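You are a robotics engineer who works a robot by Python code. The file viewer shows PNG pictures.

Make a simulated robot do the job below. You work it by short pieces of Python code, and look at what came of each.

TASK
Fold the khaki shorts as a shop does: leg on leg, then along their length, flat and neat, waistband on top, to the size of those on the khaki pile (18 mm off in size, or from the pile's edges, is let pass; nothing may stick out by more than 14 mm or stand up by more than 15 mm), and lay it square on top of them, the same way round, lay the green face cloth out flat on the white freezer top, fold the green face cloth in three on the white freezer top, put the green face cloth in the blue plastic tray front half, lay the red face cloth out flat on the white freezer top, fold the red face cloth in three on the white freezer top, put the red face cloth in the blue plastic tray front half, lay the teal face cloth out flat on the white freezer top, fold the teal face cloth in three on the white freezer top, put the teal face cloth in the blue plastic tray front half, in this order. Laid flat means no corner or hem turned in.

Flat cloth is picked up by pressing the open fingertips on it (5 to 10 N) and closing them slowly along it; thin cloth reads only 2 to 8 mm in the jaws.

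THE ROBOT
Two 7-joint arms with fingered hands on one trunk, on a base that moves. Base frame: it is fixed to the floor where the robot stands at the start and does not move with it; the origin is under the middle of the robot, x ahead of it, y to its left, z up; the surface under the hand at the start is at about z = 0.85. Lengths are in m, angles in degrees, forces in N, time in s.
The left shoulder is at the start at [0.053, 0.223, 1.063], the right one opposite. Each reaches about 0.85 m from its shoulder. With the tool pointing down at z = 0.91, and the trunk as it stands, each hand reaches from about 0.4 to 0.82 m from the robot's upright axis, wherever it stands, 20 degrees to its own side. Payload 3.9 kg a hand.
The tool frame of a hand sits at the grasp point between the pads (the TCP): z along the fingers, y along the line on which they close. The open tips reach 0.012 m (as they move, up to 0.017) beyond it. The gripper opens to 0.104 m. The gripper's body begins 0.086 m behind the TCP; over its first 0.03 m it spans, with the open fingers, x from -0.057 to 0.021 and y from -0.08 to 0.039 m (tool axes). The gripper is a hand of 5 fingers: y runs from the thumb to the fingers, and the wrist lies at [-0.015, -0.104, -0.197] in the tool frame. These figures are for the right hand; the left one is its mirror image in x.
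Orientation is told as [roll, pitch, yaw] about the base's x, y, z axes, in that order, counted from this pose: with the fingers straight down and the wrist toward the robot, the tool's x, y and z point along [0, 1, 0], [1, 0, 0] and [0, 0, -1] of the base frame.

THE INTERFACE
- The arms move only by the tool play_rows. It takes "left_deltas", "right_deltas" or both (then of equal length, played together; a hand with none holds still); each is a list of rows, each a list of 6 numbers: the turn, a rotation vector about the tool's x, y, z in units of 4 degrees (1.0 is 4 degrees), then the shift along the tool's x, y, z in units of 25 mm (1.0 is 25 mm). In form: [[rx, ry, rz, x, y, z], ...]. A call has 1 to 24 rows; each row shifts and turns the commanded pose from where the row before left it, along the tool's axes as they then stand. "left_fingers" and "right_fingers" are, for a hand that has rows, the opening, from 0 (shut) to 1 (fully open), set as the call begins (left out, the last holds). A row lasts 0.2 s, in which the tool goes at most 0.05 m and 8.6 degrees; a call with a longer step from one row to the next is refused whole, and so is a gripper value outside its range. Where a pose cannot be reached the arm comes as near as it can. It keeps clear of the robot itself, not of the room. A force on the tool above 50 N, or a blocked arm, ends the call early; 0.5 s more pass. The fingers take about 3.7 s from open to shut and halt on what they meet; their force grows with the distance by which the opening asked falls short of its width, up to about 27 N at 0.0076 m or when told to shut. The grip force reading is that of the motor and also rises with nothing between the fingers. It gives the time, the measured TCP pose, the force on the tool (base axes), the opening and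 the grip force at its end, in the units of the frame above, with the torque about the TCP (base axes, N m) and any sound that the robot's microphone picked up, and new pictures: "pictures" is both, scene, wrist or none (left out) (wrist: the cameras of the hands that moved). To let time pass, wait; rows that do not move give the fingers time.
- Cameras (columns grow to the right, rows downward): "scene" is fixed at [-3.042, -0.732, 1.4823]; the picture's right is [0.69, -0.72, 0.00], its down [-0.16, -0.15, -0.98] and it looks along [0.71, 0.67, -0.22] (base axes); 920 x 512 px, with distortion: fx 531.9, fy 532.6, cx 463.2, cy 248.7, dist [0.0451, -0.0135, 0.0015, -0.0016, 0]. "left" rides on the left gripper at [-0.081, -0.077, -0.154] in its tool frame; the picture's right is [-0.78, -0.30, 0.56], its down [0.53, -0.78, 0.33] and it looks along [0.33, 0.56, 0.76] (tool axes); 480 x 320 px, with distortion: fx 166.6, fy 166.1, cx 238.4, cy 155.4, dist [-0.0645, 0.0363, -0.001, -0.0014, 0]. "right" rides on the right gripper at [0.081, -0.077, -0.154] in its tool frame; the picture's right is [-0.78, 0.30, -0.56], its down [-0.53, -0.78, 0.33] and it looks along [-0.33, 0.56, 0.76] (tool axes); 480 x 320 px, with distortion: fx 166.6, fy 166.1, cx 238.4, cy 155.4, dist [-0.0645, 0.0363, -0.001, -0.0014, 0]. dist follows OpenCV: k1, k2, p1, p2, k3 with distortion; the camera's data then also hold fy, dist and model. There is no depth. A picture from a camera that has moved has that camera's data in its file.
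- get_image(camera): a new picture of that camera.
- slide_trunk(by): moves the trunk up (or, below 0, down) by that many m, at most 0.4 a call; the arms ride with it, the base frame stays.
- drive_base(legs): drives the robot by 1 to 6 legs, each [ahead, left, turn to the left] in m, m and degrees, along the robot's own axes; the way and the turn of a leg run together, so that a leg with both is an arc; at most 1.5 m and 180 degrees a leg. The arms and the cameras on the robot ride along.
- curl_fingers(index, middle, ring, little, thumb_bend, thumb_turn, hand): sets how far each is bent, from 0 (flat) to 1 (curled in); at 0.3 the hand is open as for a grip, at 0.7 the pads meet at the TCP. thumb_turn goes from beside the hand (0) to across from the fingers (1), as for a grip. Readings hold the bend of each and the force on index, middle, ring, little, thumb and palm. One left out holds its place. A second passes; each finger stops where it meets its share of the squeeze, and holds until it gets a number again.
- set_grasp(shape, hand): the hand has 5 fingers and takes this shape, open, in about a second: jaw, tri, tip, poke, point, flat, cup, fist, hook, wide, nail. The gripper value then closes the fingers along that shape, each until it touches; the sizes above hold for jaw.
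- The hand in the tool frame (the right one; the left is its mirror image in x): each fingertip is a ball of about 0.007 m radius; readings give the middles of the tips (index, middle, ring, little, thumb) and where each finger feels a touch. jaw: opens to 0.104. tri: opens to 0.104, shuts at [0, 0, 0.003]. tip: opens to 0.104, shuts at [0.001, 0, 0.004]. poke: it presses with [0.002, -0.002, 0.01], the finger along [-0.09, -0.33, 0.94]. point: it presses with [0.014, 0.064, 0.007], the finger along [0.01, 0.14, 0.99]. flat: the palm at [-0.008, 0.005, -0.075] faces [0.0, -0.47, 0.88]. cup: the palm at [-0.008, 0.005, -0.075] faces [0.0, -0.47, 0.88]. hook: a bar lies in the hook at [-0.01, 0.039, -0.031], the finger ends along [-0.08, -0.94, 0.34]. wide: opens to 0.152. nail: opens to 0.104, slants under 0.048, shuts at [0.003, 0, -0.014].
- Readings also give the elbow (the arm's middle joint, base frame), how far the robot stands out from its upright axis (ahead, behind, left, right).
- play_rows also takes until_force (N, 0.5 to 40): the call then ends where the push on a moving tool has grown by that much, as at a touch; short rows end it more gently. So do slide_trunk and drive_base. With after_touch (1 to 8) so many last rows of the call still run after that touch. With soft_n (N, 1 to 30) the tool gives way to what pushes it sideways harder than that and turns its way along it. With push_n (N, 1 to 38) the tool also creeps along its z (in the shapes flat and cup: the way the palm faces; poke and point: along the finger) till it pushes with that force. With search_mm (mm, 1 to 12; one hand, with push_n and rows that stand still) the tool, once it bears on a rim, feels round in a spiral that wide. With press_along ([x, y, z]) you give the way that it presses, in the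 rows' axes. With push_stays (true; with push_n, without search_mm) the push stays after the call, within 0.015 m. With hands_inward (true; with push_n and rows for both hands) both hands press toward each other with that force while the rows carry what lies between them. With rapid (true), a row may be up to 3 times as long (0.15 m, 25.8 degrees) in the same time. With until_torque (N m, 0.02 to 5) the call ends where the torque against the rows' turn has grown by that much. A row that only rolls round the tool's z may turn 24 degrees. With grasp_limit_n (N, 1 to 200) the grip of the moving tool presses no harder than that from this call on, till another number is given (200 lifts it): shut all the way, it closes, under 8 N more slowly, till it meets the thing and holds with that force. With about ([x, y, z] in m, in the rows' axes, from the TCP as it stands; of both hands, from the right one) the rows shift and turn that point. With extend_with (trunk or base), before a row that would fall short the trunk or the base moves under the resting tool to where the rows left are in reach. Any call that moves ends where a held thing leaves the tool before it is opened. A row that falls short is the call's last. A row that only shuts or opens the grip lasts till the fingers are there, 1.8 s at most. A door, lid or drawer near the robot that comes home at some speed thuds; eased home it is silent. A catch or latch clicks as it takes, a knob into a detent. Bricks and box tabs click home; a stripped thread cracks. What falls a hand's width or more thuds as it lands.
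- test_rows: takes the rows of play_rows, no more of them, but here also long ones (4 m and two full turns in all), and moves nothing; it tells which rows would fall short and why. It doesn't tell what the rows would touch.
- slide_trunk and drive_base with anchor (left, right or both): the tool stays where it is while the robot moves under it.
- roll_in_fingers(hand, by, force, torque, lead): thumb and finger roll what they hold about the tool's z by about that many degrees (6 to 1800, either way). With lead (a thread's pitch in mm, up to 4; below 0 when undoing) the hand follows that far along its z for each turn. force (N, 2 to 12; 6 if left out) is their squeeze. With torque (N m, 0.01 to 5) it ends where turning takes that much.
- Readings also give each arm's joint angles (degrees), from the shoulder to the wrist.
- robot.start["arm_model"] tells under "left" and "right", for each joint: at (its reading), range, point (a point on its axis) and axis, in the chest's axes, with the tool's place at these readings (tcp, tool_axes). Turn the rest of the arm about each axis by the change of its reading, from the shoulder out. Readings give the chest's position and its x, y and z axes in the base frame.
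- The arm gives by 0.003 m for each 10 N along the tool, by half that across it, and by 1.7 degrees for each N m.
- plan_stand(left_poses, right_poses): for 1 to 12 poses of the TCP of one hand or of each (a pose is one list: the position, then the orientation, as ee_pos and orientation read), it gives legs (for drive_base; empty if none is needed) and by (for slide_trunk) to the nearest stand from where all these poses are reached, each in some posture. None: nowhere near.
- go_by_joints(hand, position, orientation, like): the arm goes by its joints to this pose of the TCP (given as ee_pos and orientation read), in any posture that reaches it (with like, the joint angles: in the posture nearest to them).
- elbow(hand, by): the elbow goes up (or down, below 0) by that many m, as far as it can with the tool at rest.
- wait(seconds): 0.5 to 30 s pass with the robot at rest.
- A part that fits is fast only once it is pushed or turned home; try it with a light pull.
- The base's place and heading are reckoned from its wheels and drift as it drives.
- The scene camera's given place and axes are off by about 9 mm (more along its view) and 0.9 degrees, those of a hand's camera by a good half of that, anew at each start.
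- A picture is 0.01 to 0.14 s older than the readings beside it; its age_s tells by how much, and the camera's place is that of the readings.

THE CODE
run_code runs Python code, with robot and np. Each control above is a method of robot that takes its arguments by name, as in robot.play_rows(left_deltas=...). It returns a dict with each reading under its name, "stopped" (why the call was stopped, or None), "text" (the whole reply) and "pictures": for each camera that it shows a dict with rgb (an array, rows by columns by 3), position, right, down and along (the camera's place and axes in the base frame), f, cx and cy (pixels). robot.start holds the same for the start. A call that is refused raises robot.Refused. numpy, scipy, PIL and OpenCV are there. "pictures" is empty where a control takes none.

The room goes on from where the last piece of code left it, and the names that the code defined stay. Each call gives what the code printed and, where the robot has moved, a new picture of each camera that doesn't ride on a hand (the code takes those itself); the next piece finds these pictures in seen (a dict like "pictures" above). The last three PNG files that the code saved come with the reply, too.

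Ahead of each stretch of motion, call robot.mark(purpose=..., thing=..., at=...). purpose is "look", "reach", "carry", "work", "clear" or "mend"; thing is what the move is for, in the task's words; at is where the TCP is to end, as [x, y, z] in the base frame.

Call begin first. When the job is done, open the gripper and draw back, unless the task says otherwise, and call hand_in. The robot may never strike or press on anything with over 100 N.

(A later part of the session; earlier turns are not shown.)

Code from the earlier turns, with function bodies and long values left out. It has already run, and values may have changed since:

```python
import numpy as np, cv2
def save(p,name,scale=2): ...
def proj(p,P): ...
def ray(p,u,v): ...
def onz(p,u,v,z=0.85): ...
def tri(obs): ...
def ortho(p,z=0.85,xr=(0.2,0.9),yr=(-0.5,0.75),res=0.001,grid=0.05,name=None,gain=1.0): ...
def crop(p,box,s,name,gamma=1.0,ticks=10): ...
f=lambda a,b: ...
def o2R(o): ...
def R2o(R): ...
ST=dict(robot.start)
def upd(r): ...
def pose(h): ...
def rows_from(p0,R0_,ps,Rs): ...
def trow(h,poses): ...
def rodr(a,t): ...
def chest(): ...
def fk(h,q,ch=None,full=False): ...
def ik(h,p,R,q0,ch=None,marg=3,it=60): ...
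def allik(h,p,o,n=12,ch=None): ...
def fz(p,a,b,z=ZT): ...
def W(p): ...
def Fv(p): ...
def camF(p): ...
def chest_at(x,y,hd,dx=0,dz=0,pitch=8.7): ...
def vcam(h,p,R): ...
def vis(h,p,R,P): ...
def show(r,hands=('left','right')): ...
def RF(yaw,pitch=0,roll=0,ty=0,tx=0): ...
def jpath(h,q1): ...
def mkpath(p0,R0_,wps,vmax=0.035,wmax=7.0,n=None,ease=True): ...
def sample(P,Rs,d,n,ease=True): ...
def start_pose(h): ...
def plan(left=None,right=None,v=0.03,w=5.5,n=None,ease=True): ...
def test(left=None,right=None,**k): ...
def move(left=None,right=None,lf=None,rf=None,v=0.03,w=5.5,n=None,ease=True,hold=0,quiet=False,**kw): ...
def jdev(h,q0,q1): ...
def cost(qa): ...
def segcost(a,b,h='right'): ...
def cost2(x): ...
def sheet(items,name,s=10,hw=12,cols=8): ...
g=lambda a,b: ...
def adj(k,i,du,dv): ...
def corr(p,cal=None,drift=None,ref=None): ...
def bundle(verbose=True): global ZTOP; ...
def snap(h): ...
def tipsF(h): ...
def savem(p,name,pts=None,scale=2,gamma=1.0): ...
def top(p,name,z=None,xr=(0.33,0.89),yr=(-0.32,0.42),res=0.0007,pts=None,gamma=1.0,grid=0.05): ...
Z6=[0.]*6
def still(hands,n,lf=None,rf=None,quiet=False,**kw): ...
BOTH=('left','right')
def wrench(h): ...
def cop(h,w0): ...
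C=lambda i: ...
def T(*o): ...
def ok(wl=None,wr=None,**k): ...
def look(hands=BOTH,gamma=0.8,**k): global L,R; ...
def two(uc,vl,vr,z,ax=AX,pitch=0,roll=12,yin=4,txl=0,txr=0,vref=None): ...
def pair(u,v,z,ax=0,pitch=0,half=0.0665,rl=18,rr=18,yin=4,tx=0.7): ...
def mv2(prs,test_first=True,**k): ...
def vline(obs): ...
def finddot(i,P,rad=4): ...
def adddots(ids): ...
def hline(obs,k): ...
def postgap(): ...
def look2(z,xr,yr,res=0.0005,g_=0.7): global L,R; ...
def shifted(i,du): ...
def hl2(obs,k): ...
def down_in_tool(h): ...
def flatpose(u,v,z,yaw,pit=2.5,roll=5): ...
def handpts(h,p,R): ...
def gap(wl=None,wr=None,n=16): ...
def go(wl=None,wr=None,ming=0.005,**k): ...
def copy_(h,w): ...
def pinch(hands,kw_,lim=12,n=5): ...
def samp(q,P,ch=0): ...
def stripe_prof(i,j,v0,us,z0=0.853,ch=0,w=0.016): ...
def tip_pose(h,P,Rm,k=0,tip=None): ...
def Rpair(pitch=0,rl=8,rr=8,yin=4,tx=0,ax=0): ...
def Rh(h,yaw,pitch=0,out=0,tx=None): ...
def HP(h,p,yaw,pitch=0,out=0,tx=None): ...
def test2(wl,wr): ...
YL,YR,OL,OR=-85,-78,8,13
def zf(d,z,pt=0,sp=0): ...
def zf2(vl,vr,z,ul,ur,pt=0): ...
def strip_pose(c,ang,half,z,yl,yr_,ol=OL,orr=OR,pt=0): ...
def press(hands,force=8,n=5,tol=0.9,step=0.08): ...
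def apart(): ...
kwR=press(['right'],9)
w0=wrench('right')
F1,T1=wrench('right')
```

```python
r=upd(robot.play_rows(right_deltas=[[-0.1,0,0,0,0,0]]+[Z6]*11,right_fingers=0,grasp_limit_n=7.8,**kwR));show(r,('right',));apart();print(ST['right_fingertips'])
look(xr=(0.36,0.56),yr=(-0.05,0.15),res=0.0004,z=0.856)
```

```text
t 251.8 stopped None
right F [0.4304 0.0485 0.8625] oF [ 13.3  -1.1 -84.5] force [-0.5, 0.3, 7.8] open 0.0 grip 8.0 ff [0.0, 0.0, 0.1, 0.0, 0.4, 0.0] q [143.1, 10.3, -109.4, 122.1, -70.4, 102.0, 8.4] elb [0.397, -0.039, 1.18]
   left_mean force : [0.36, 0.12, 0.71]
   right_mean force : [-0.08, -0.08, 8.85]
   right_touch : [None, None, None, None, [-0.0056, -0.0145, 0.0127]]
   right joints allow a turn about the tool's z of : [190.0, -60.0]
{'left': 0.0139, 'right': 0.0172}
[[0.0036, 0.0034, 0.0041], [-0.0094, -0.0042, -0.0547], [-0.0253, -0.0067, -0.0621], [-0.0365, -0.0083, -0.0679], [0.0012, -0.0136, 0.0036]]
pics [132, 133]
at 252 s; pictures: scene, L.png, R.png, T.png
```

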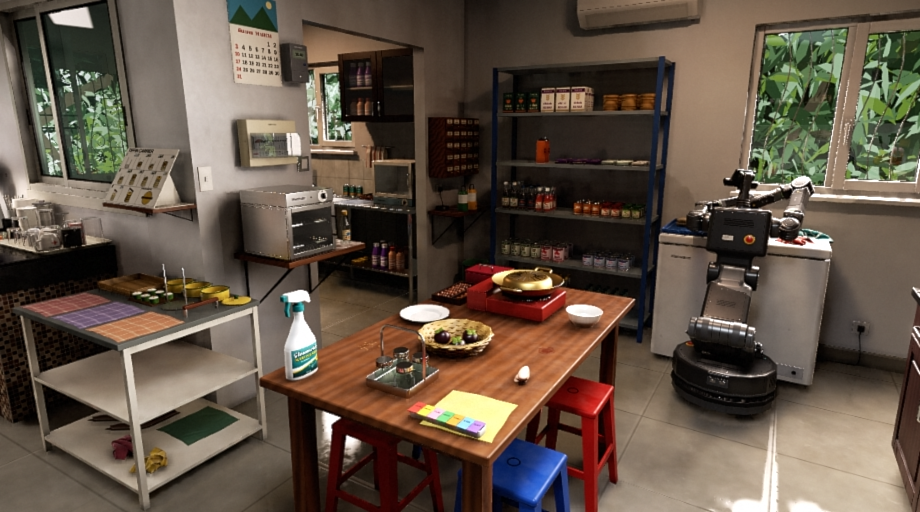

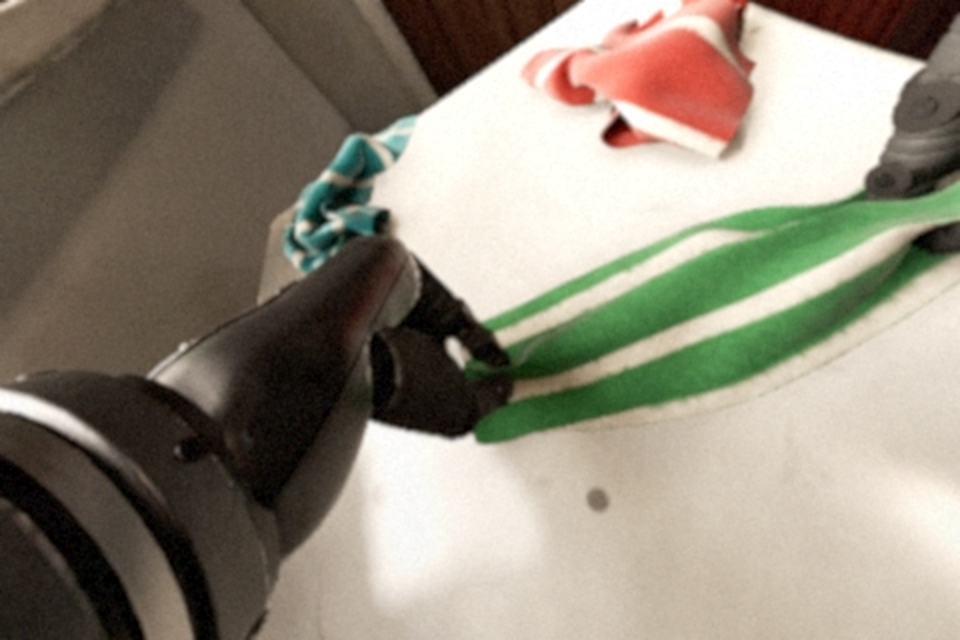

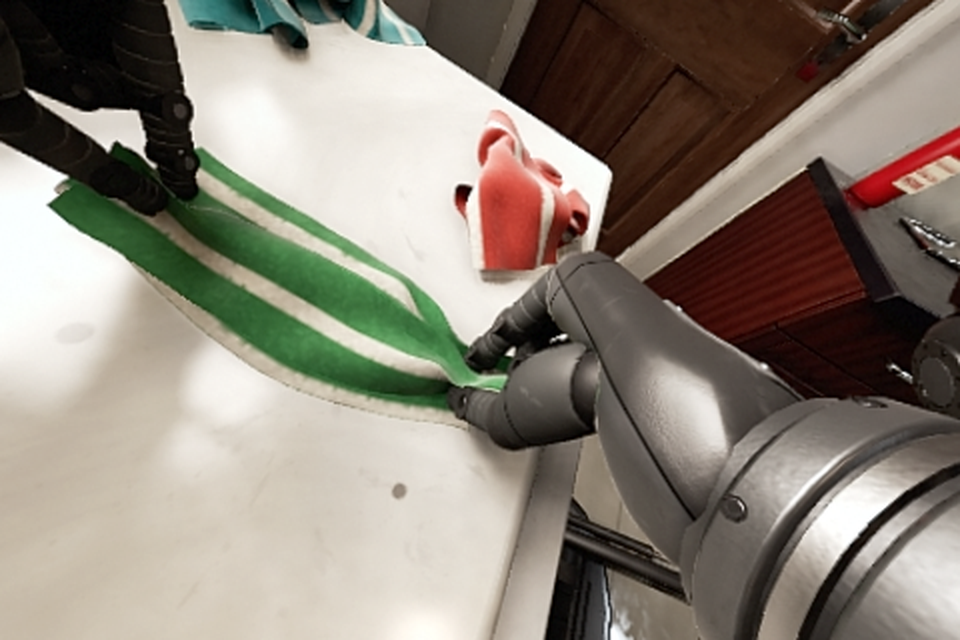

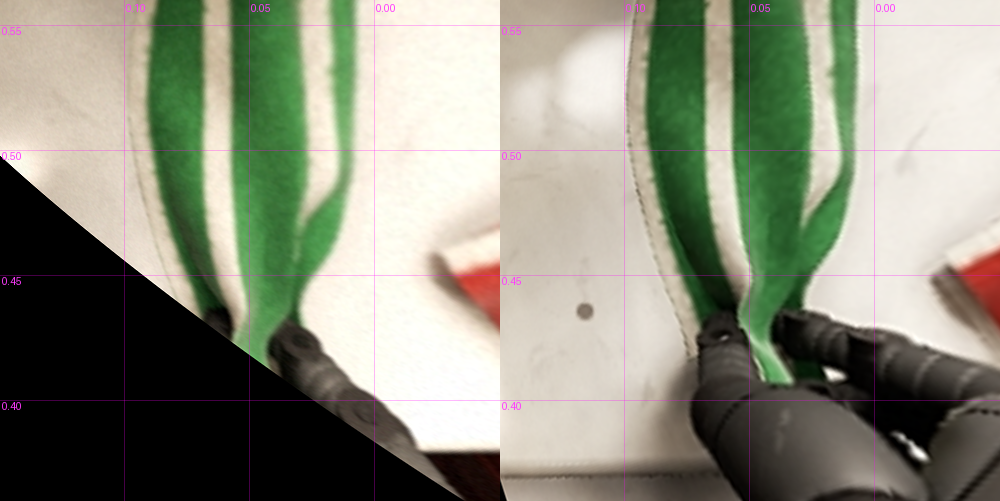

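```python
CAR=[strip_pose(c,a,hf,z,5,6) for c,a,z,hf in(((0.526,0.048),-0.7,0.885,0.096),((0.524,0.06),3,0.925,0.097),((0.52,0.15),28,0.955,0.098),((0.51,0.30),65,0.955,0.098),((0.505,0.43),87,0.935,0.098),((0.505,0.45),90,0.90,0.098),((0.505,0.45),90,0.876,0.098))]
robot.mark(purpose='carry',thing='green face cloth',at=[float(x) for x in CAR[-1][1][0]])
P=CAR[:2]
r=go([p[0] for p in P],[p[1] for p in P],n=6,grasp_limit_n=12);apart()
look(xr=(0.36,0.70),yr=(-0.10,0.20),res=0.0006,z=0.856)
```

```text
t 253.5 stopped None
left F [0.6216 0.0647 0.9243] oF [ -7.7   0.3 -82.3] force [0.5, 0.2, -0.1] open 0.0 grip 11.7 ff [0.1, 0.1, 0.0, 0.0, 0.0, 0.1] q [115.0, 6.9, -80.2, 55.3, 117.1, -76.5, -30.0] elb [0.348, 0.468, 1.044]
right F [0.4281 0.0546 0.9219] oF [ 12.9   0.4 -81. ] force [-0.1, 0.1, -0.4] open 0.0 grip 5.5 ff [0.0, 0.1, 0.0, 0.1, 0.1, 0.0] q [151.7, 12.9, -105.9, 119.6, -64.7, 103.4, -1.5] elb [0.366, -0.06, 1.216]
   left joints allow a turn about the tool's z of : [30.0, -120.0]
   right joints allow a turn about the tool's z of : [200.0, -70.0]
{'left': 0.0139, 'right': 0.0156}
pics [134, 135]
at 254 s; pictures: scene, L.png, R.png, T.png
```

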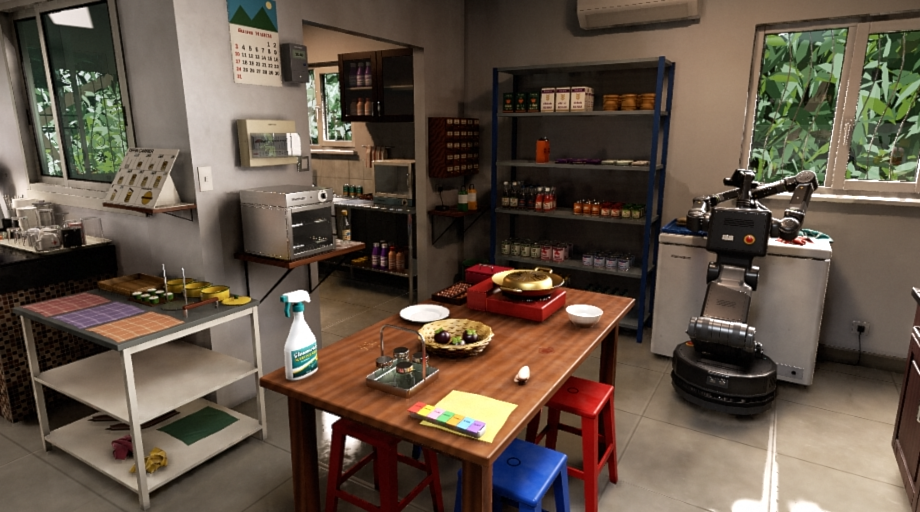

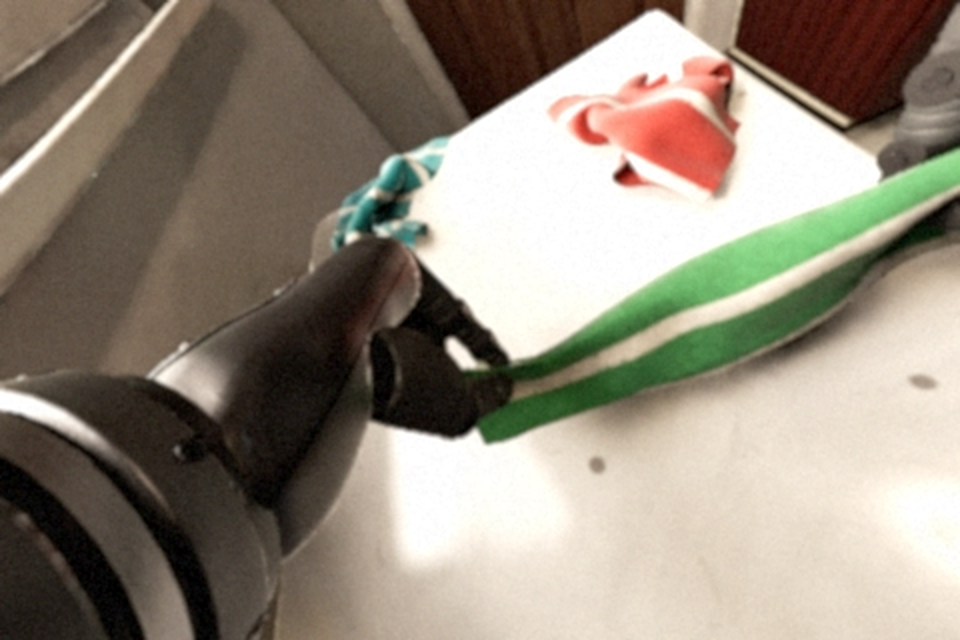

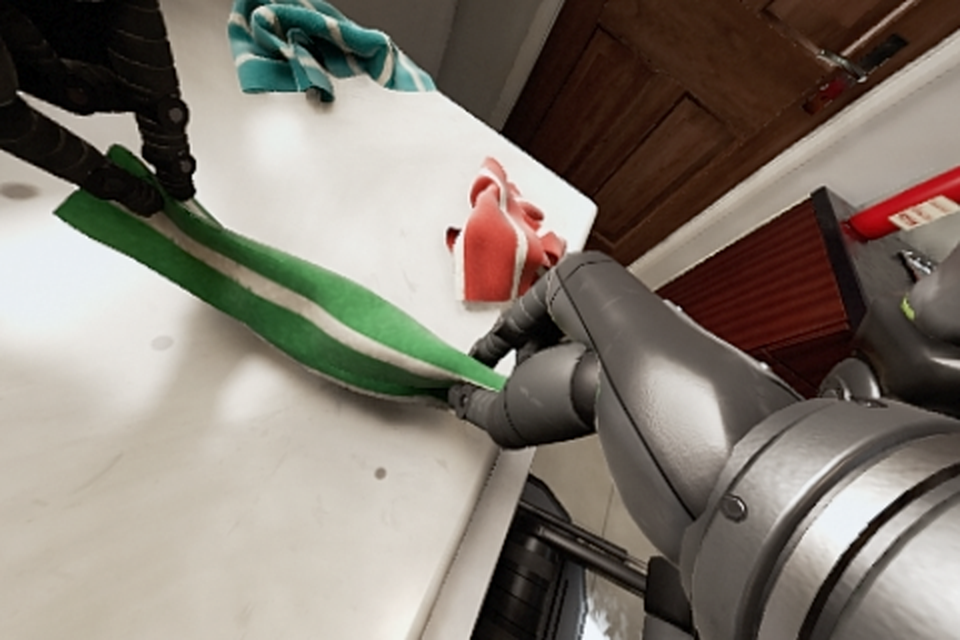

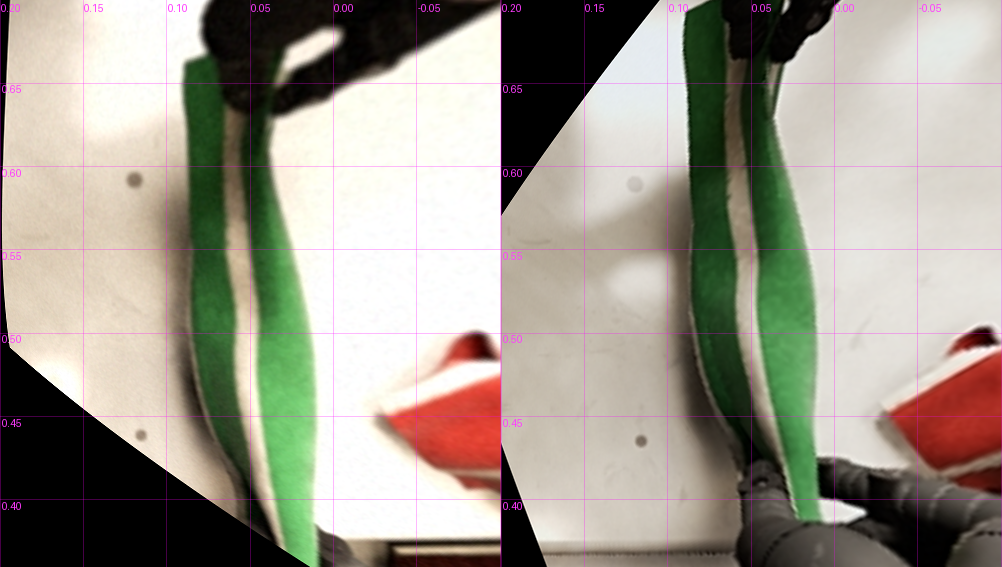

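```python
P=[strip_pose((0.522,0.10),15,0.098,0.95,5,6),strip_pose((0.518,0.19),38,0.098,0.965,5,6)]
r=go([p[0] for p in P],[p[1] for p in P],n=7);apart()
look(xr=(0.36,0.72),yr=(-0.02,0.36),res=0.0007,z=0.856)
```

```text
t 256.1 stopped None
left F [0.5943 0.2508 0.9644] oF [ -8.3   0.  -46.9] force [0.4, 0.3, 0.0] open 0.0 grip 11.6 ff [0.0, 0.1, 0.0, 0.0, 0.0, 0.1] q [124.9, 42.7, -86.7, 91.7, 109.5, -68.4, 7.2] elb [0.226, 0.633, 1.071]
right F [0.4396 0.1296 0.965 ] oF [ 12.9   0.3 -45.7] force [0.0, 0.1, -0.1] open 0.0 grip 5.4 ff [0.0, 0.0, 0.1, 0.0, 0.1, 0.0] q [151.5, 12.5, -95.6, 117.4, -77.3, 99.3, -31.5] elb [0.365, -0.057, 1.217]
   left joints allow a turn about the tool's z of : [90.0, -160.0]
   right joints allow a turn about the tool's z of : [230.0, -120.0]
{'left': 0.0137, 'right': 0.0156}
pics [136, 137]
at 256 s; pictures: scene, L.png, R.png, T.png
```

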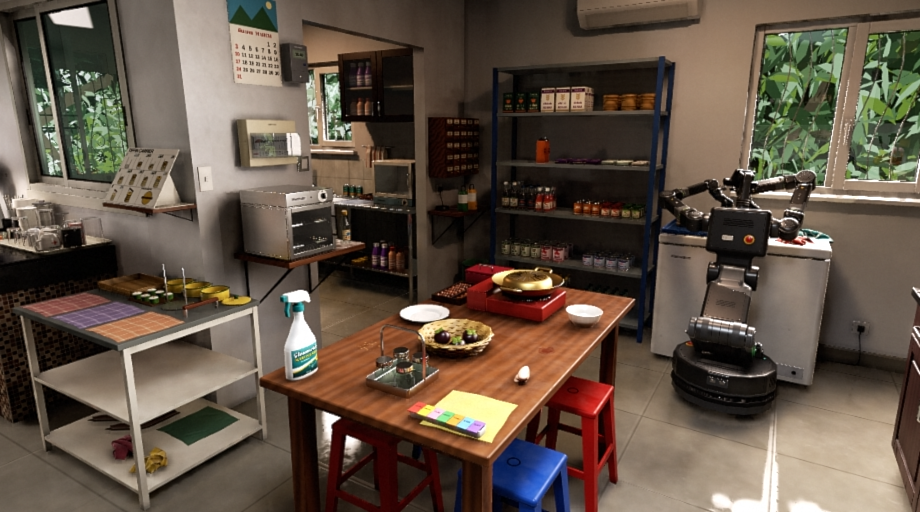

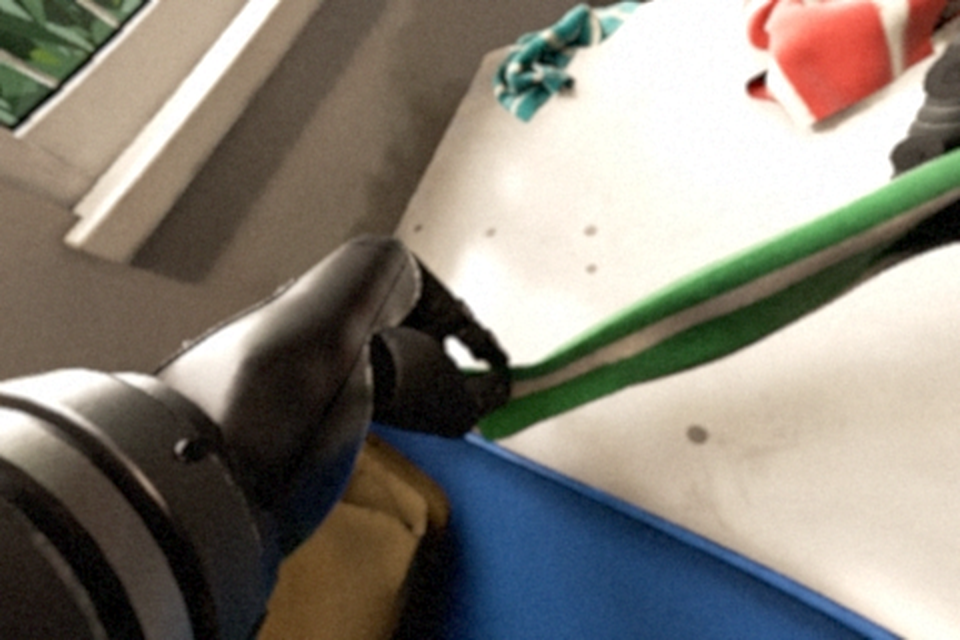

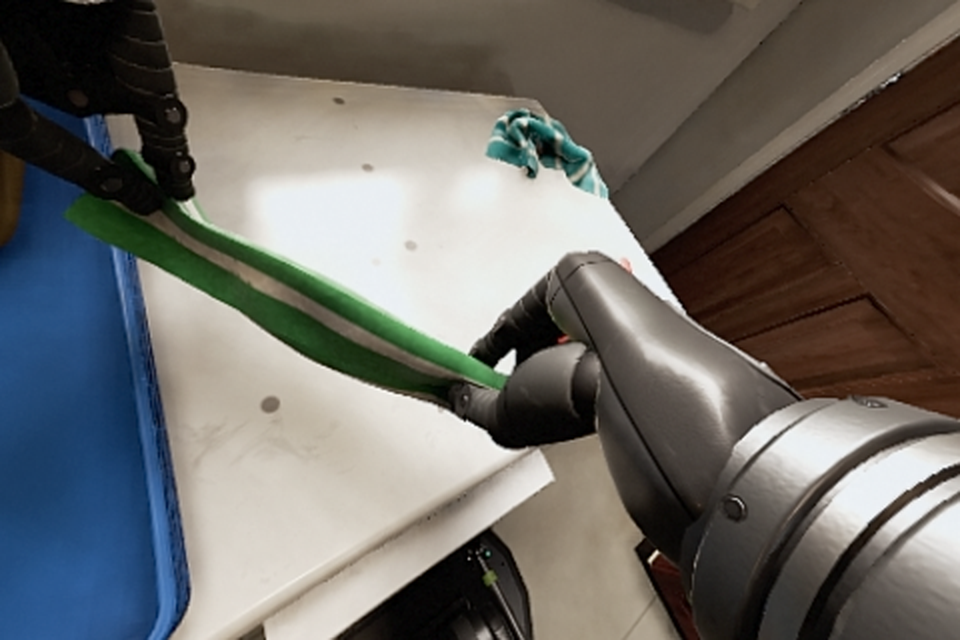

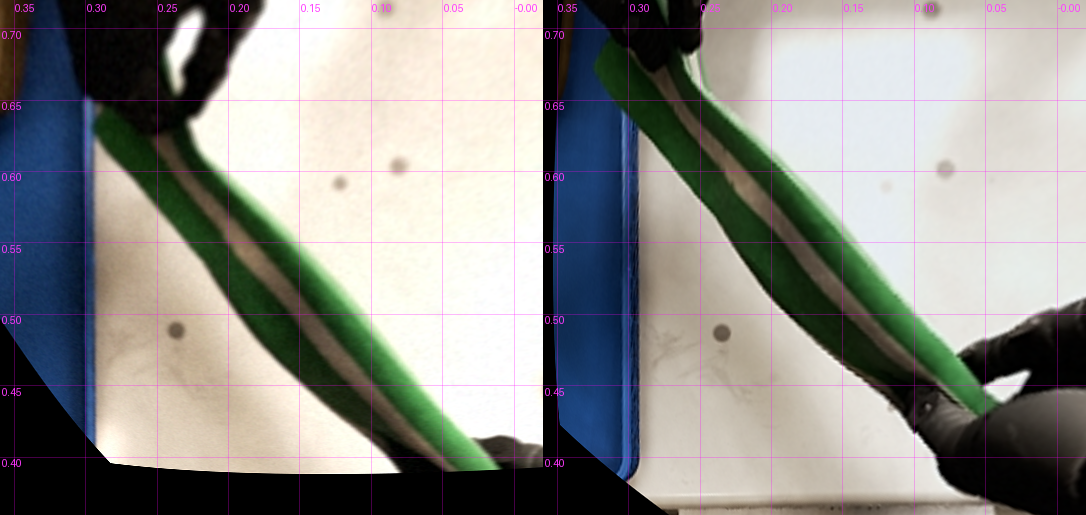

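```python
P=[strip_pose((0.51,0.31),66,0.097,0.962,5,6,10,14),strip_pose((0.505,0.42),86,0.092,0.95,5,6,13,16),strip_pose((0.505,0.45),90,0.084,0.93,5,6,15,18)]
r=go([p[0] for p in P],[p[1] for p in P],n=11);apart();postgap()
look(xr=(0.38,0.68),yr=(0.28,0.62),res=0.0006,z=0.856)
```

```text
t 258.8 stopped None
left F [0.5041 0.5337 0.9311] oF [-14.7   0.6   5.1] force [0.7, 0.0, 0.0] open 0.0 grip 12.0 ff [0.0, 0.0, 0.0, 0.1, 0.0, 0.0] q [129.7, 89.2, -87.9, 113.2, 93.2, -76.1, 35.6] elb [-0.012, 0.704, 0.994]
right F [0.5043 0.3662 0.9302] oF [17.9  0.8  6.3] force [0.1, 0.1, -0.2] open 0.0 grip 6.0 ff [0.1, 0.0, 0.0, 0.0, 0.0, 0.0] q [133.4, -6.7, -93.6, 87.9, -99.6, 69.1, -78.7] elb [0.4, 0.062, 1.135]
   left joints allow a turn about the tool's z of : [130.0, -150.0]
   right joints allow a turn about the tool's z of : [30.0, -70.0]
{'left': 0.0144, 'right': 0.0161}
post gap 0.22071219558513294 [0.14 0.69 0.99] [0.4  0.59 1.12]
pics [138, 139]
at 259 s; pictures: scene, L.png, R.png, T.png
```

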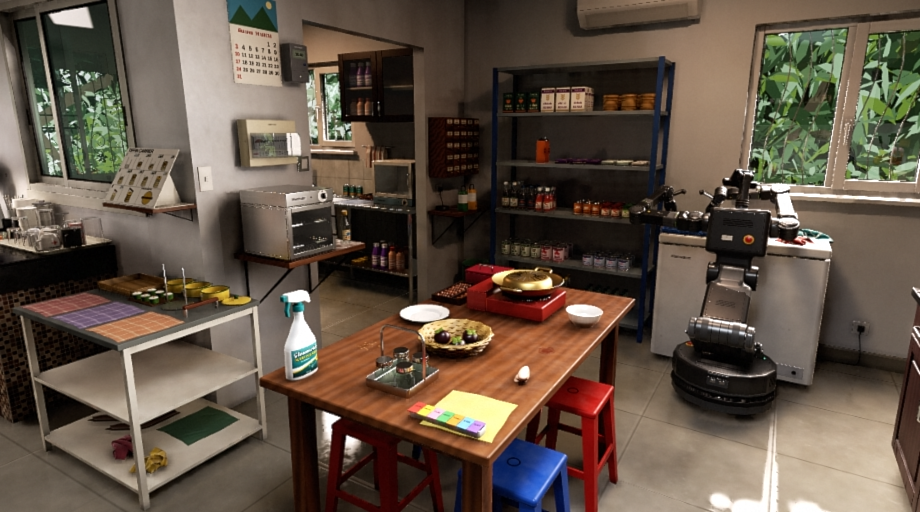

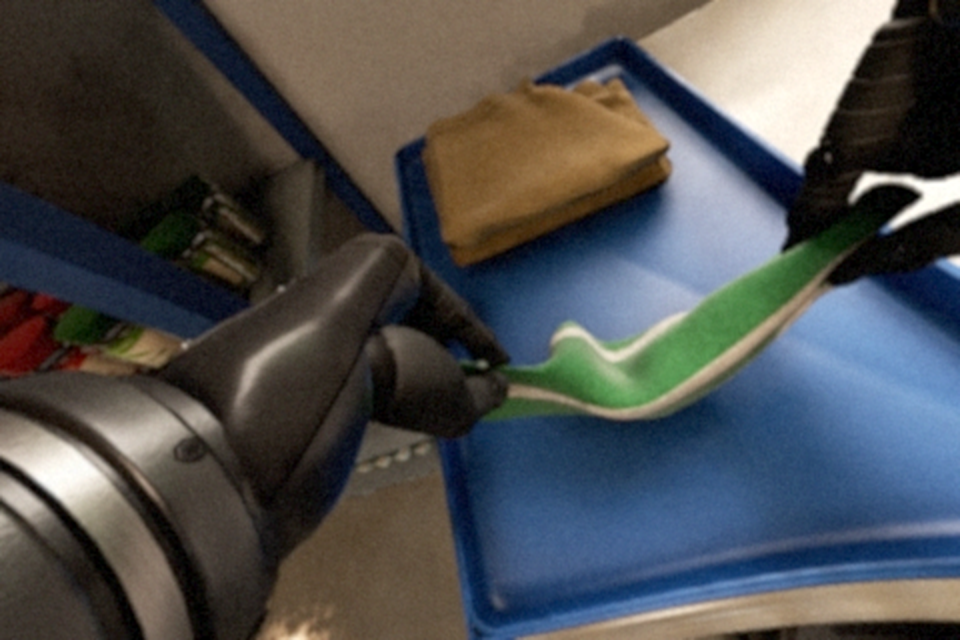

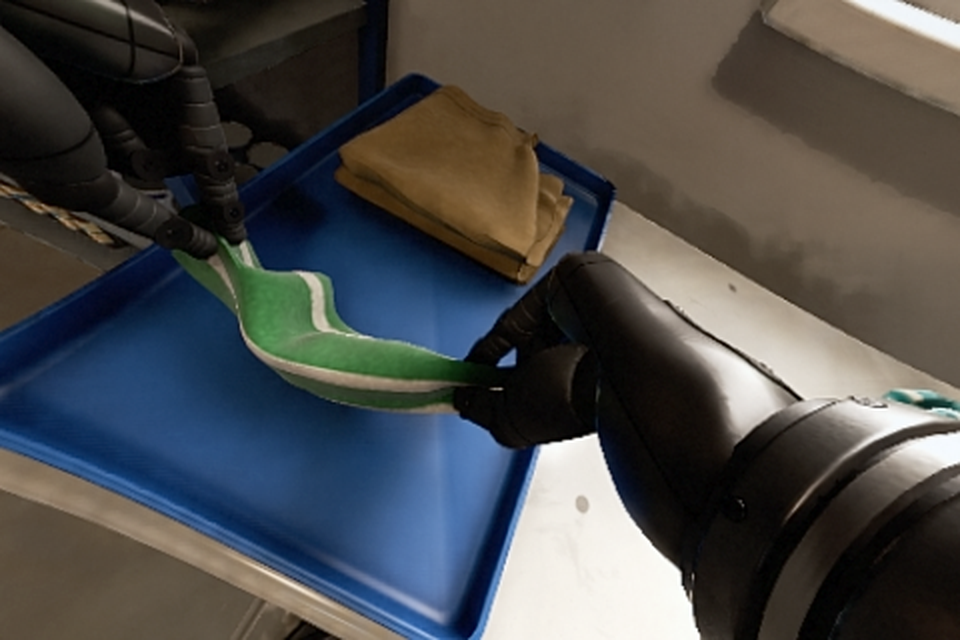

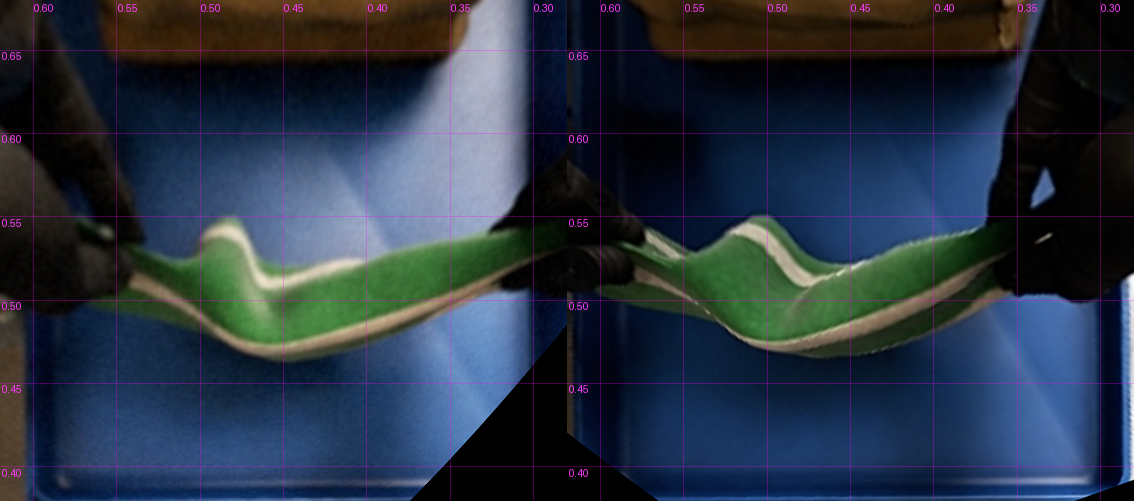

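```python
P=[strip_pose((0.510,0.45),90,0.085,0.915,5,6,15,18),strip_pose((0.527,0.45),90,0.088,0.900,5,6,14,17),strip_pose((0.537,0.45),90,0.092,0.888,5,6,12,15)]
r=go([p[0] for p in P],[p[1] for p in P],n=7)
look(xr=(0.38,0.68),yr=(0.28,0.62),res=0.0006,z=0.858)
```

```text
t 260.8 stopped None
left F [0.537  0.5423 0.8883] oF [-12.2   0.3   4.9] force [0.7, -0.2, 0.3] open 0.0 grip 12.2 ff [0.0, 0.0, 0.0, 0.0, 0.0, 0.0] q [124.6, 86.7, -92.1, 110.2, 88.1, -68.5, 33.9] elb [0.003, 0.706, 0.996]
right F [0.5371 0.3582 0.8886] oF [15.4  0.4  6.2] force [-0.4, 0.5, -0.2] open 0.0 grip 5.7 ff [0.0, 0.0, 0.0, 0.0, 0.1, 0.0] q [124.2, -6.7, -93.0, 84.9, -107.9, 71.6, -83.0] elb [0.42, 0.067, 1.088]
   left joints allow a turn about the tool's z of : [130.0, -160.0]
   right joints allow a turn about the tool's z of : [30.0, -60.0]
pics [140, 141]
at 261 s; pictures: scene, L.png, R.png, T.png
```

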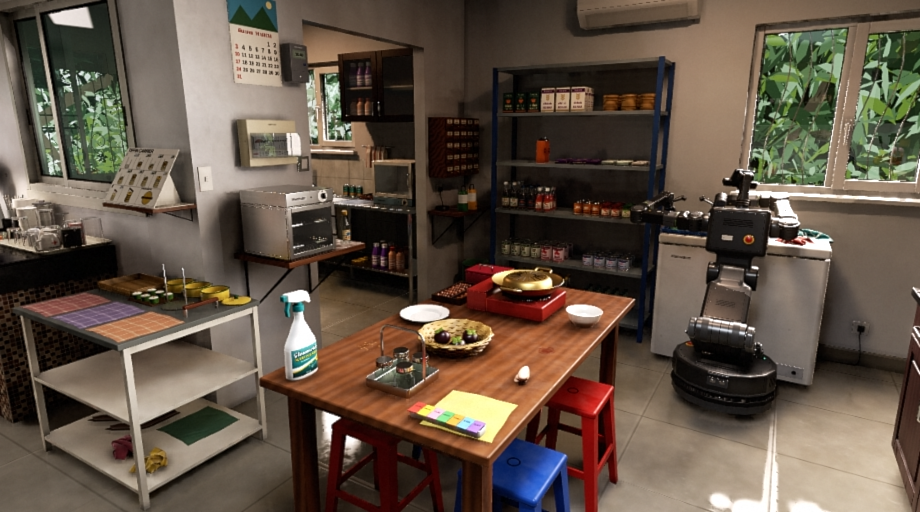

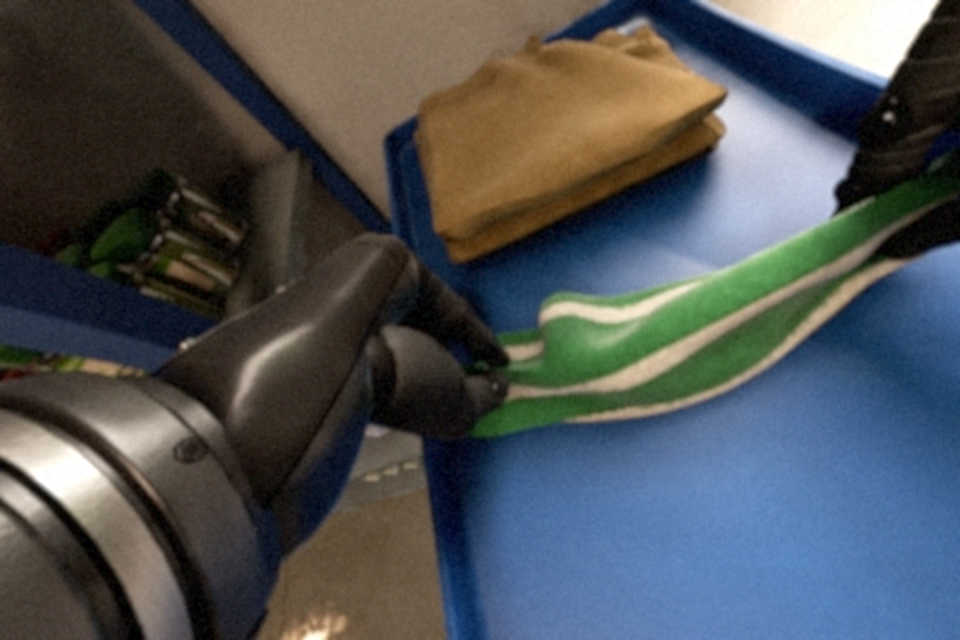

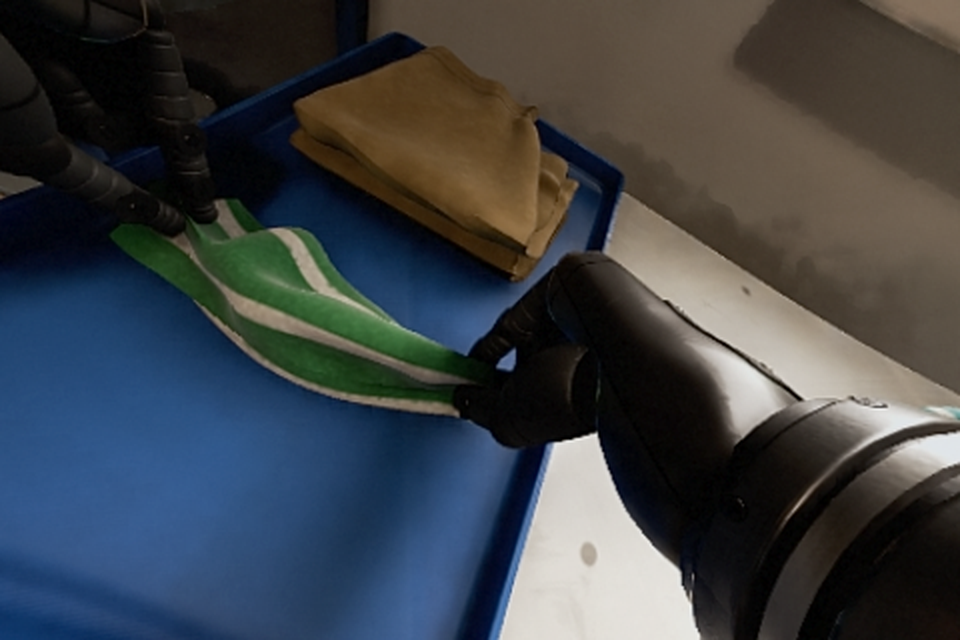

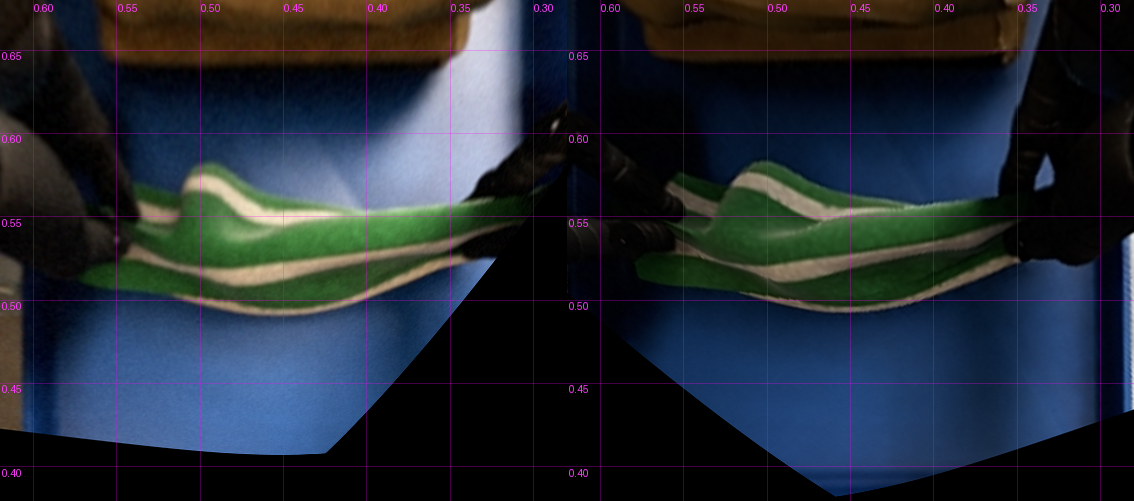

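```python
P=[strip_pose((0.534,0.45),90,0.095,0.878,5,6,10,13),strip_pose((0.529,0.45),90,0.097,0.870,5,6,8,12)]
r=go([p[0] for p in P],[p[1] for p in P],n=4,quiet=True)
r=still(BOTH,4,push_n=2.5)
robot.mark(purpose='clear',thing='green face cloth',at=[float(x) for x in W((0.529,0.353,0.90))])
r=still(BOTH,6,lf=0.30,rf=0.55,push_n=2.5)
for h in BOTH:print(np.round(tipsF(h)[[0,4]],4))
look(xr=(0.38,0.68),yr=(0.28,0.62),res=0.0006,z=0.858)
```

```text
t 263.4 stopped None
left F [0.5297 0.5466 0.8695] oF [-8.2  0.1  4.9] force [0.7, -0.8, 2.5] open 0.0 grip 12.0 ff [0.0, 0.0, 0.0, 0.1, 0.0, 0.0] q [123.2, 88.0, -93.0, 113.4, 83.3, -68.1, 34.8] elb [-0.003, 0.705, 0.992]
right F [0.5292 0.3534 0.8686] oF [11.8  0.6  6.1] force [0.2, 0.6, 1.5] open 0.0 grip 5.5 ff [0.1, 0.0, 0.0, 0.1, 0.0, 0.1] q [121.3, -8.0, -92.1, 85.7, -110.8, 76.2, -83.4] elb [0.422, 0.075, 1.072]
   left_mean force : [0.75, -0.67, 1.92]
   right_mean force : [0.14, 0.54, 1.29]
   left joints allow a turn about the tool's z of : [180.0, -160.0]
   right joints allow a turn about the tool's z of : [30.0, -60.0]
t 265.9 stopped None
left F [0.5297 0.5459 0.8668] oF [-8.2  0.1  4.9] force [0.5, 0.1, 3.5] open 0.0234 grip 1.1 ff [0.0, 0.0, 0.1, 0.0, 0.1, 0.0] q [122.8, 88.0, -93.1, 113.5, 83.0, -67.6, 34.9] elb [-0.003, 0.705, 0.992]
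right F [0.5297 0.3542 0.8663] oF [11.9  0.1  6.1] force [-0.1, -0.8, 5.1] open 0.0586 grip 0.0 ff [0.0, 0.1, 0.0, 0.0, 0.0, 0.0] q [121.1, -8.2, -92.5, 85.7, -111.5, 75.9, -83.0] elb [0.422, 0.075, 1.071]
   left_mean force : [0.53, 0.26, 1.76]
   right_mean force : [0.21, -0.31, 1.52]
   left joints allow a turn about the tool's z of : [180.0, -160.0]
   right joints allow a turn about the tool's z of : [30.0, -60.0]
[[0.5475 0.5465 0.8644]
 [0.5144 0.5446 0.8651]]
[[0.5646 0.359  0.8625]
 [0.4932 0.3517 0.8632]]
pics [142, 143]
at 266 s; pictures: scene, L.png, R.png, T.png
```

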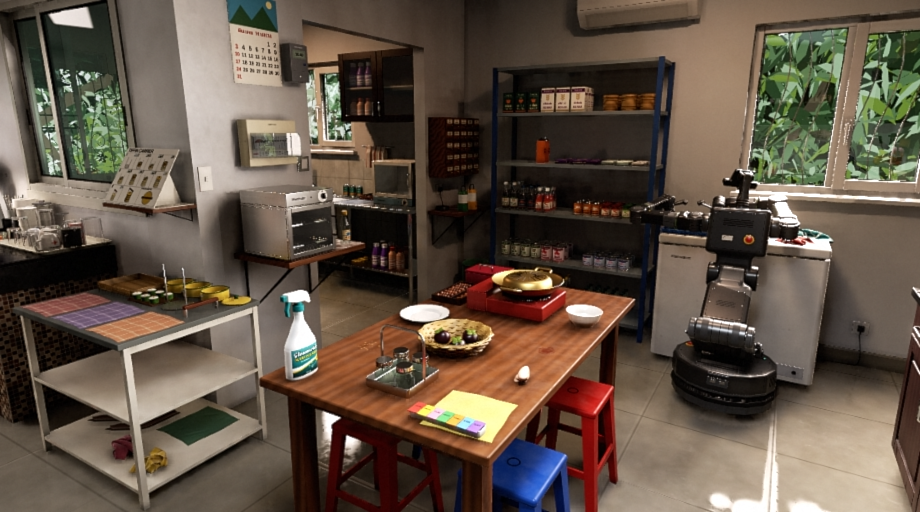

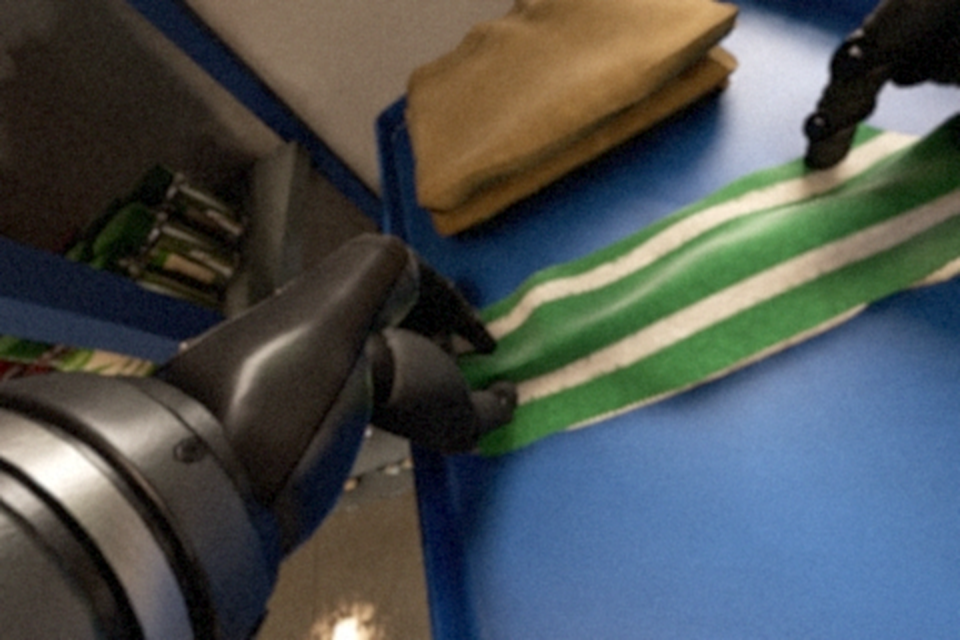

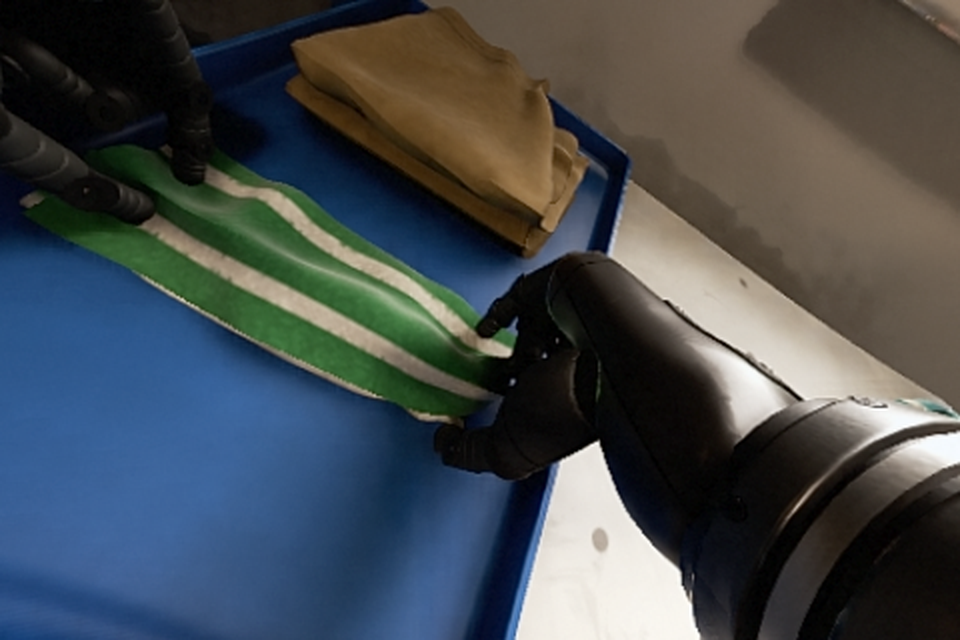

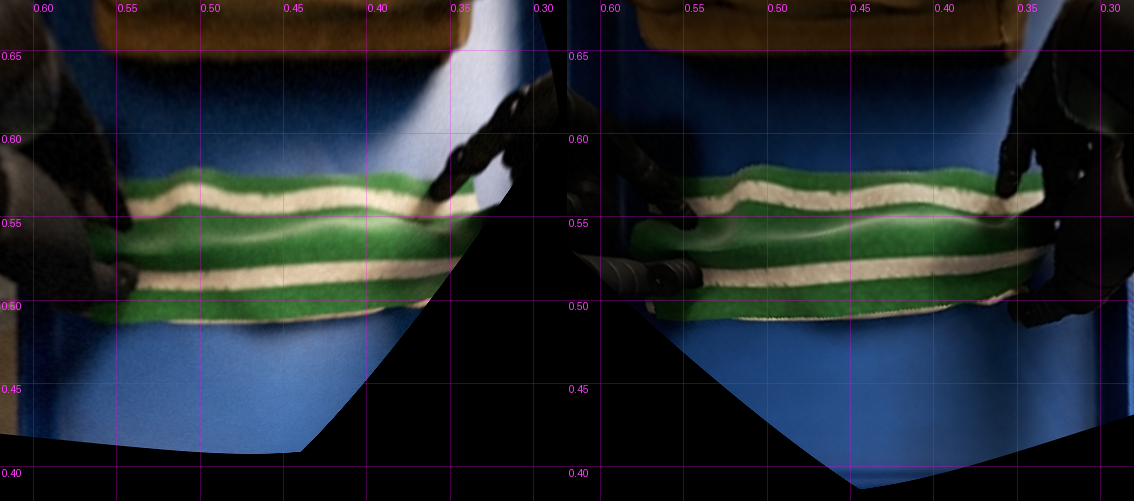

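```python
wl=[HP('left',(0.5297,0.546,0.885),5,0,8),HP('left',(0.51,0.535,0.95),2,-6,8)]
wr=[HP('right',(0.5297,0.354,0.885),6,0,12),HP('right',(0.51,0.31,0.95),4,-6,10)]
r=go(wl,wr,n=6)
look(xr=(0.38,0.68),yr=(0.28,0.62),res=0.0006,z=0.86)
```

```text
t 268.2 stopped None
left F [0.5093 0.5352 0.9491] oF [-7.8  6.   1.9] force [0.6, 0.3, 0.0] open 0.0298 grip 0.0 ff [0.0, 0.0, 0.0, 0.0, 0.0, 0.0] q [129.3, 81.5, -84.5, 107.3, 93.1, -86.5, 31.7] elb [0.027, 0.706, 1.014]
right F [0.5097 0.3105 0.9487] oF [9.9 6.7 3.9] force [0.1, 0.3, -0.2] open 0.0598 grip 0.1 ff [0.0, 0.1, 0.0, 0.0, 0.1, 0.0] q [130.4, -2.7, -86.6, 85.9, -94.9, 83.3, -89.0] elb [0.413, 0.042, 1.125]
   left joints allow a turn about the tool's z of : [110.0, -120.0]
   right joints allow a turn about the tool's z of : [40.0, -70.0]
pics [144, 145]
at 268 s; pictures: scene, L.png, R.png, T.png
```

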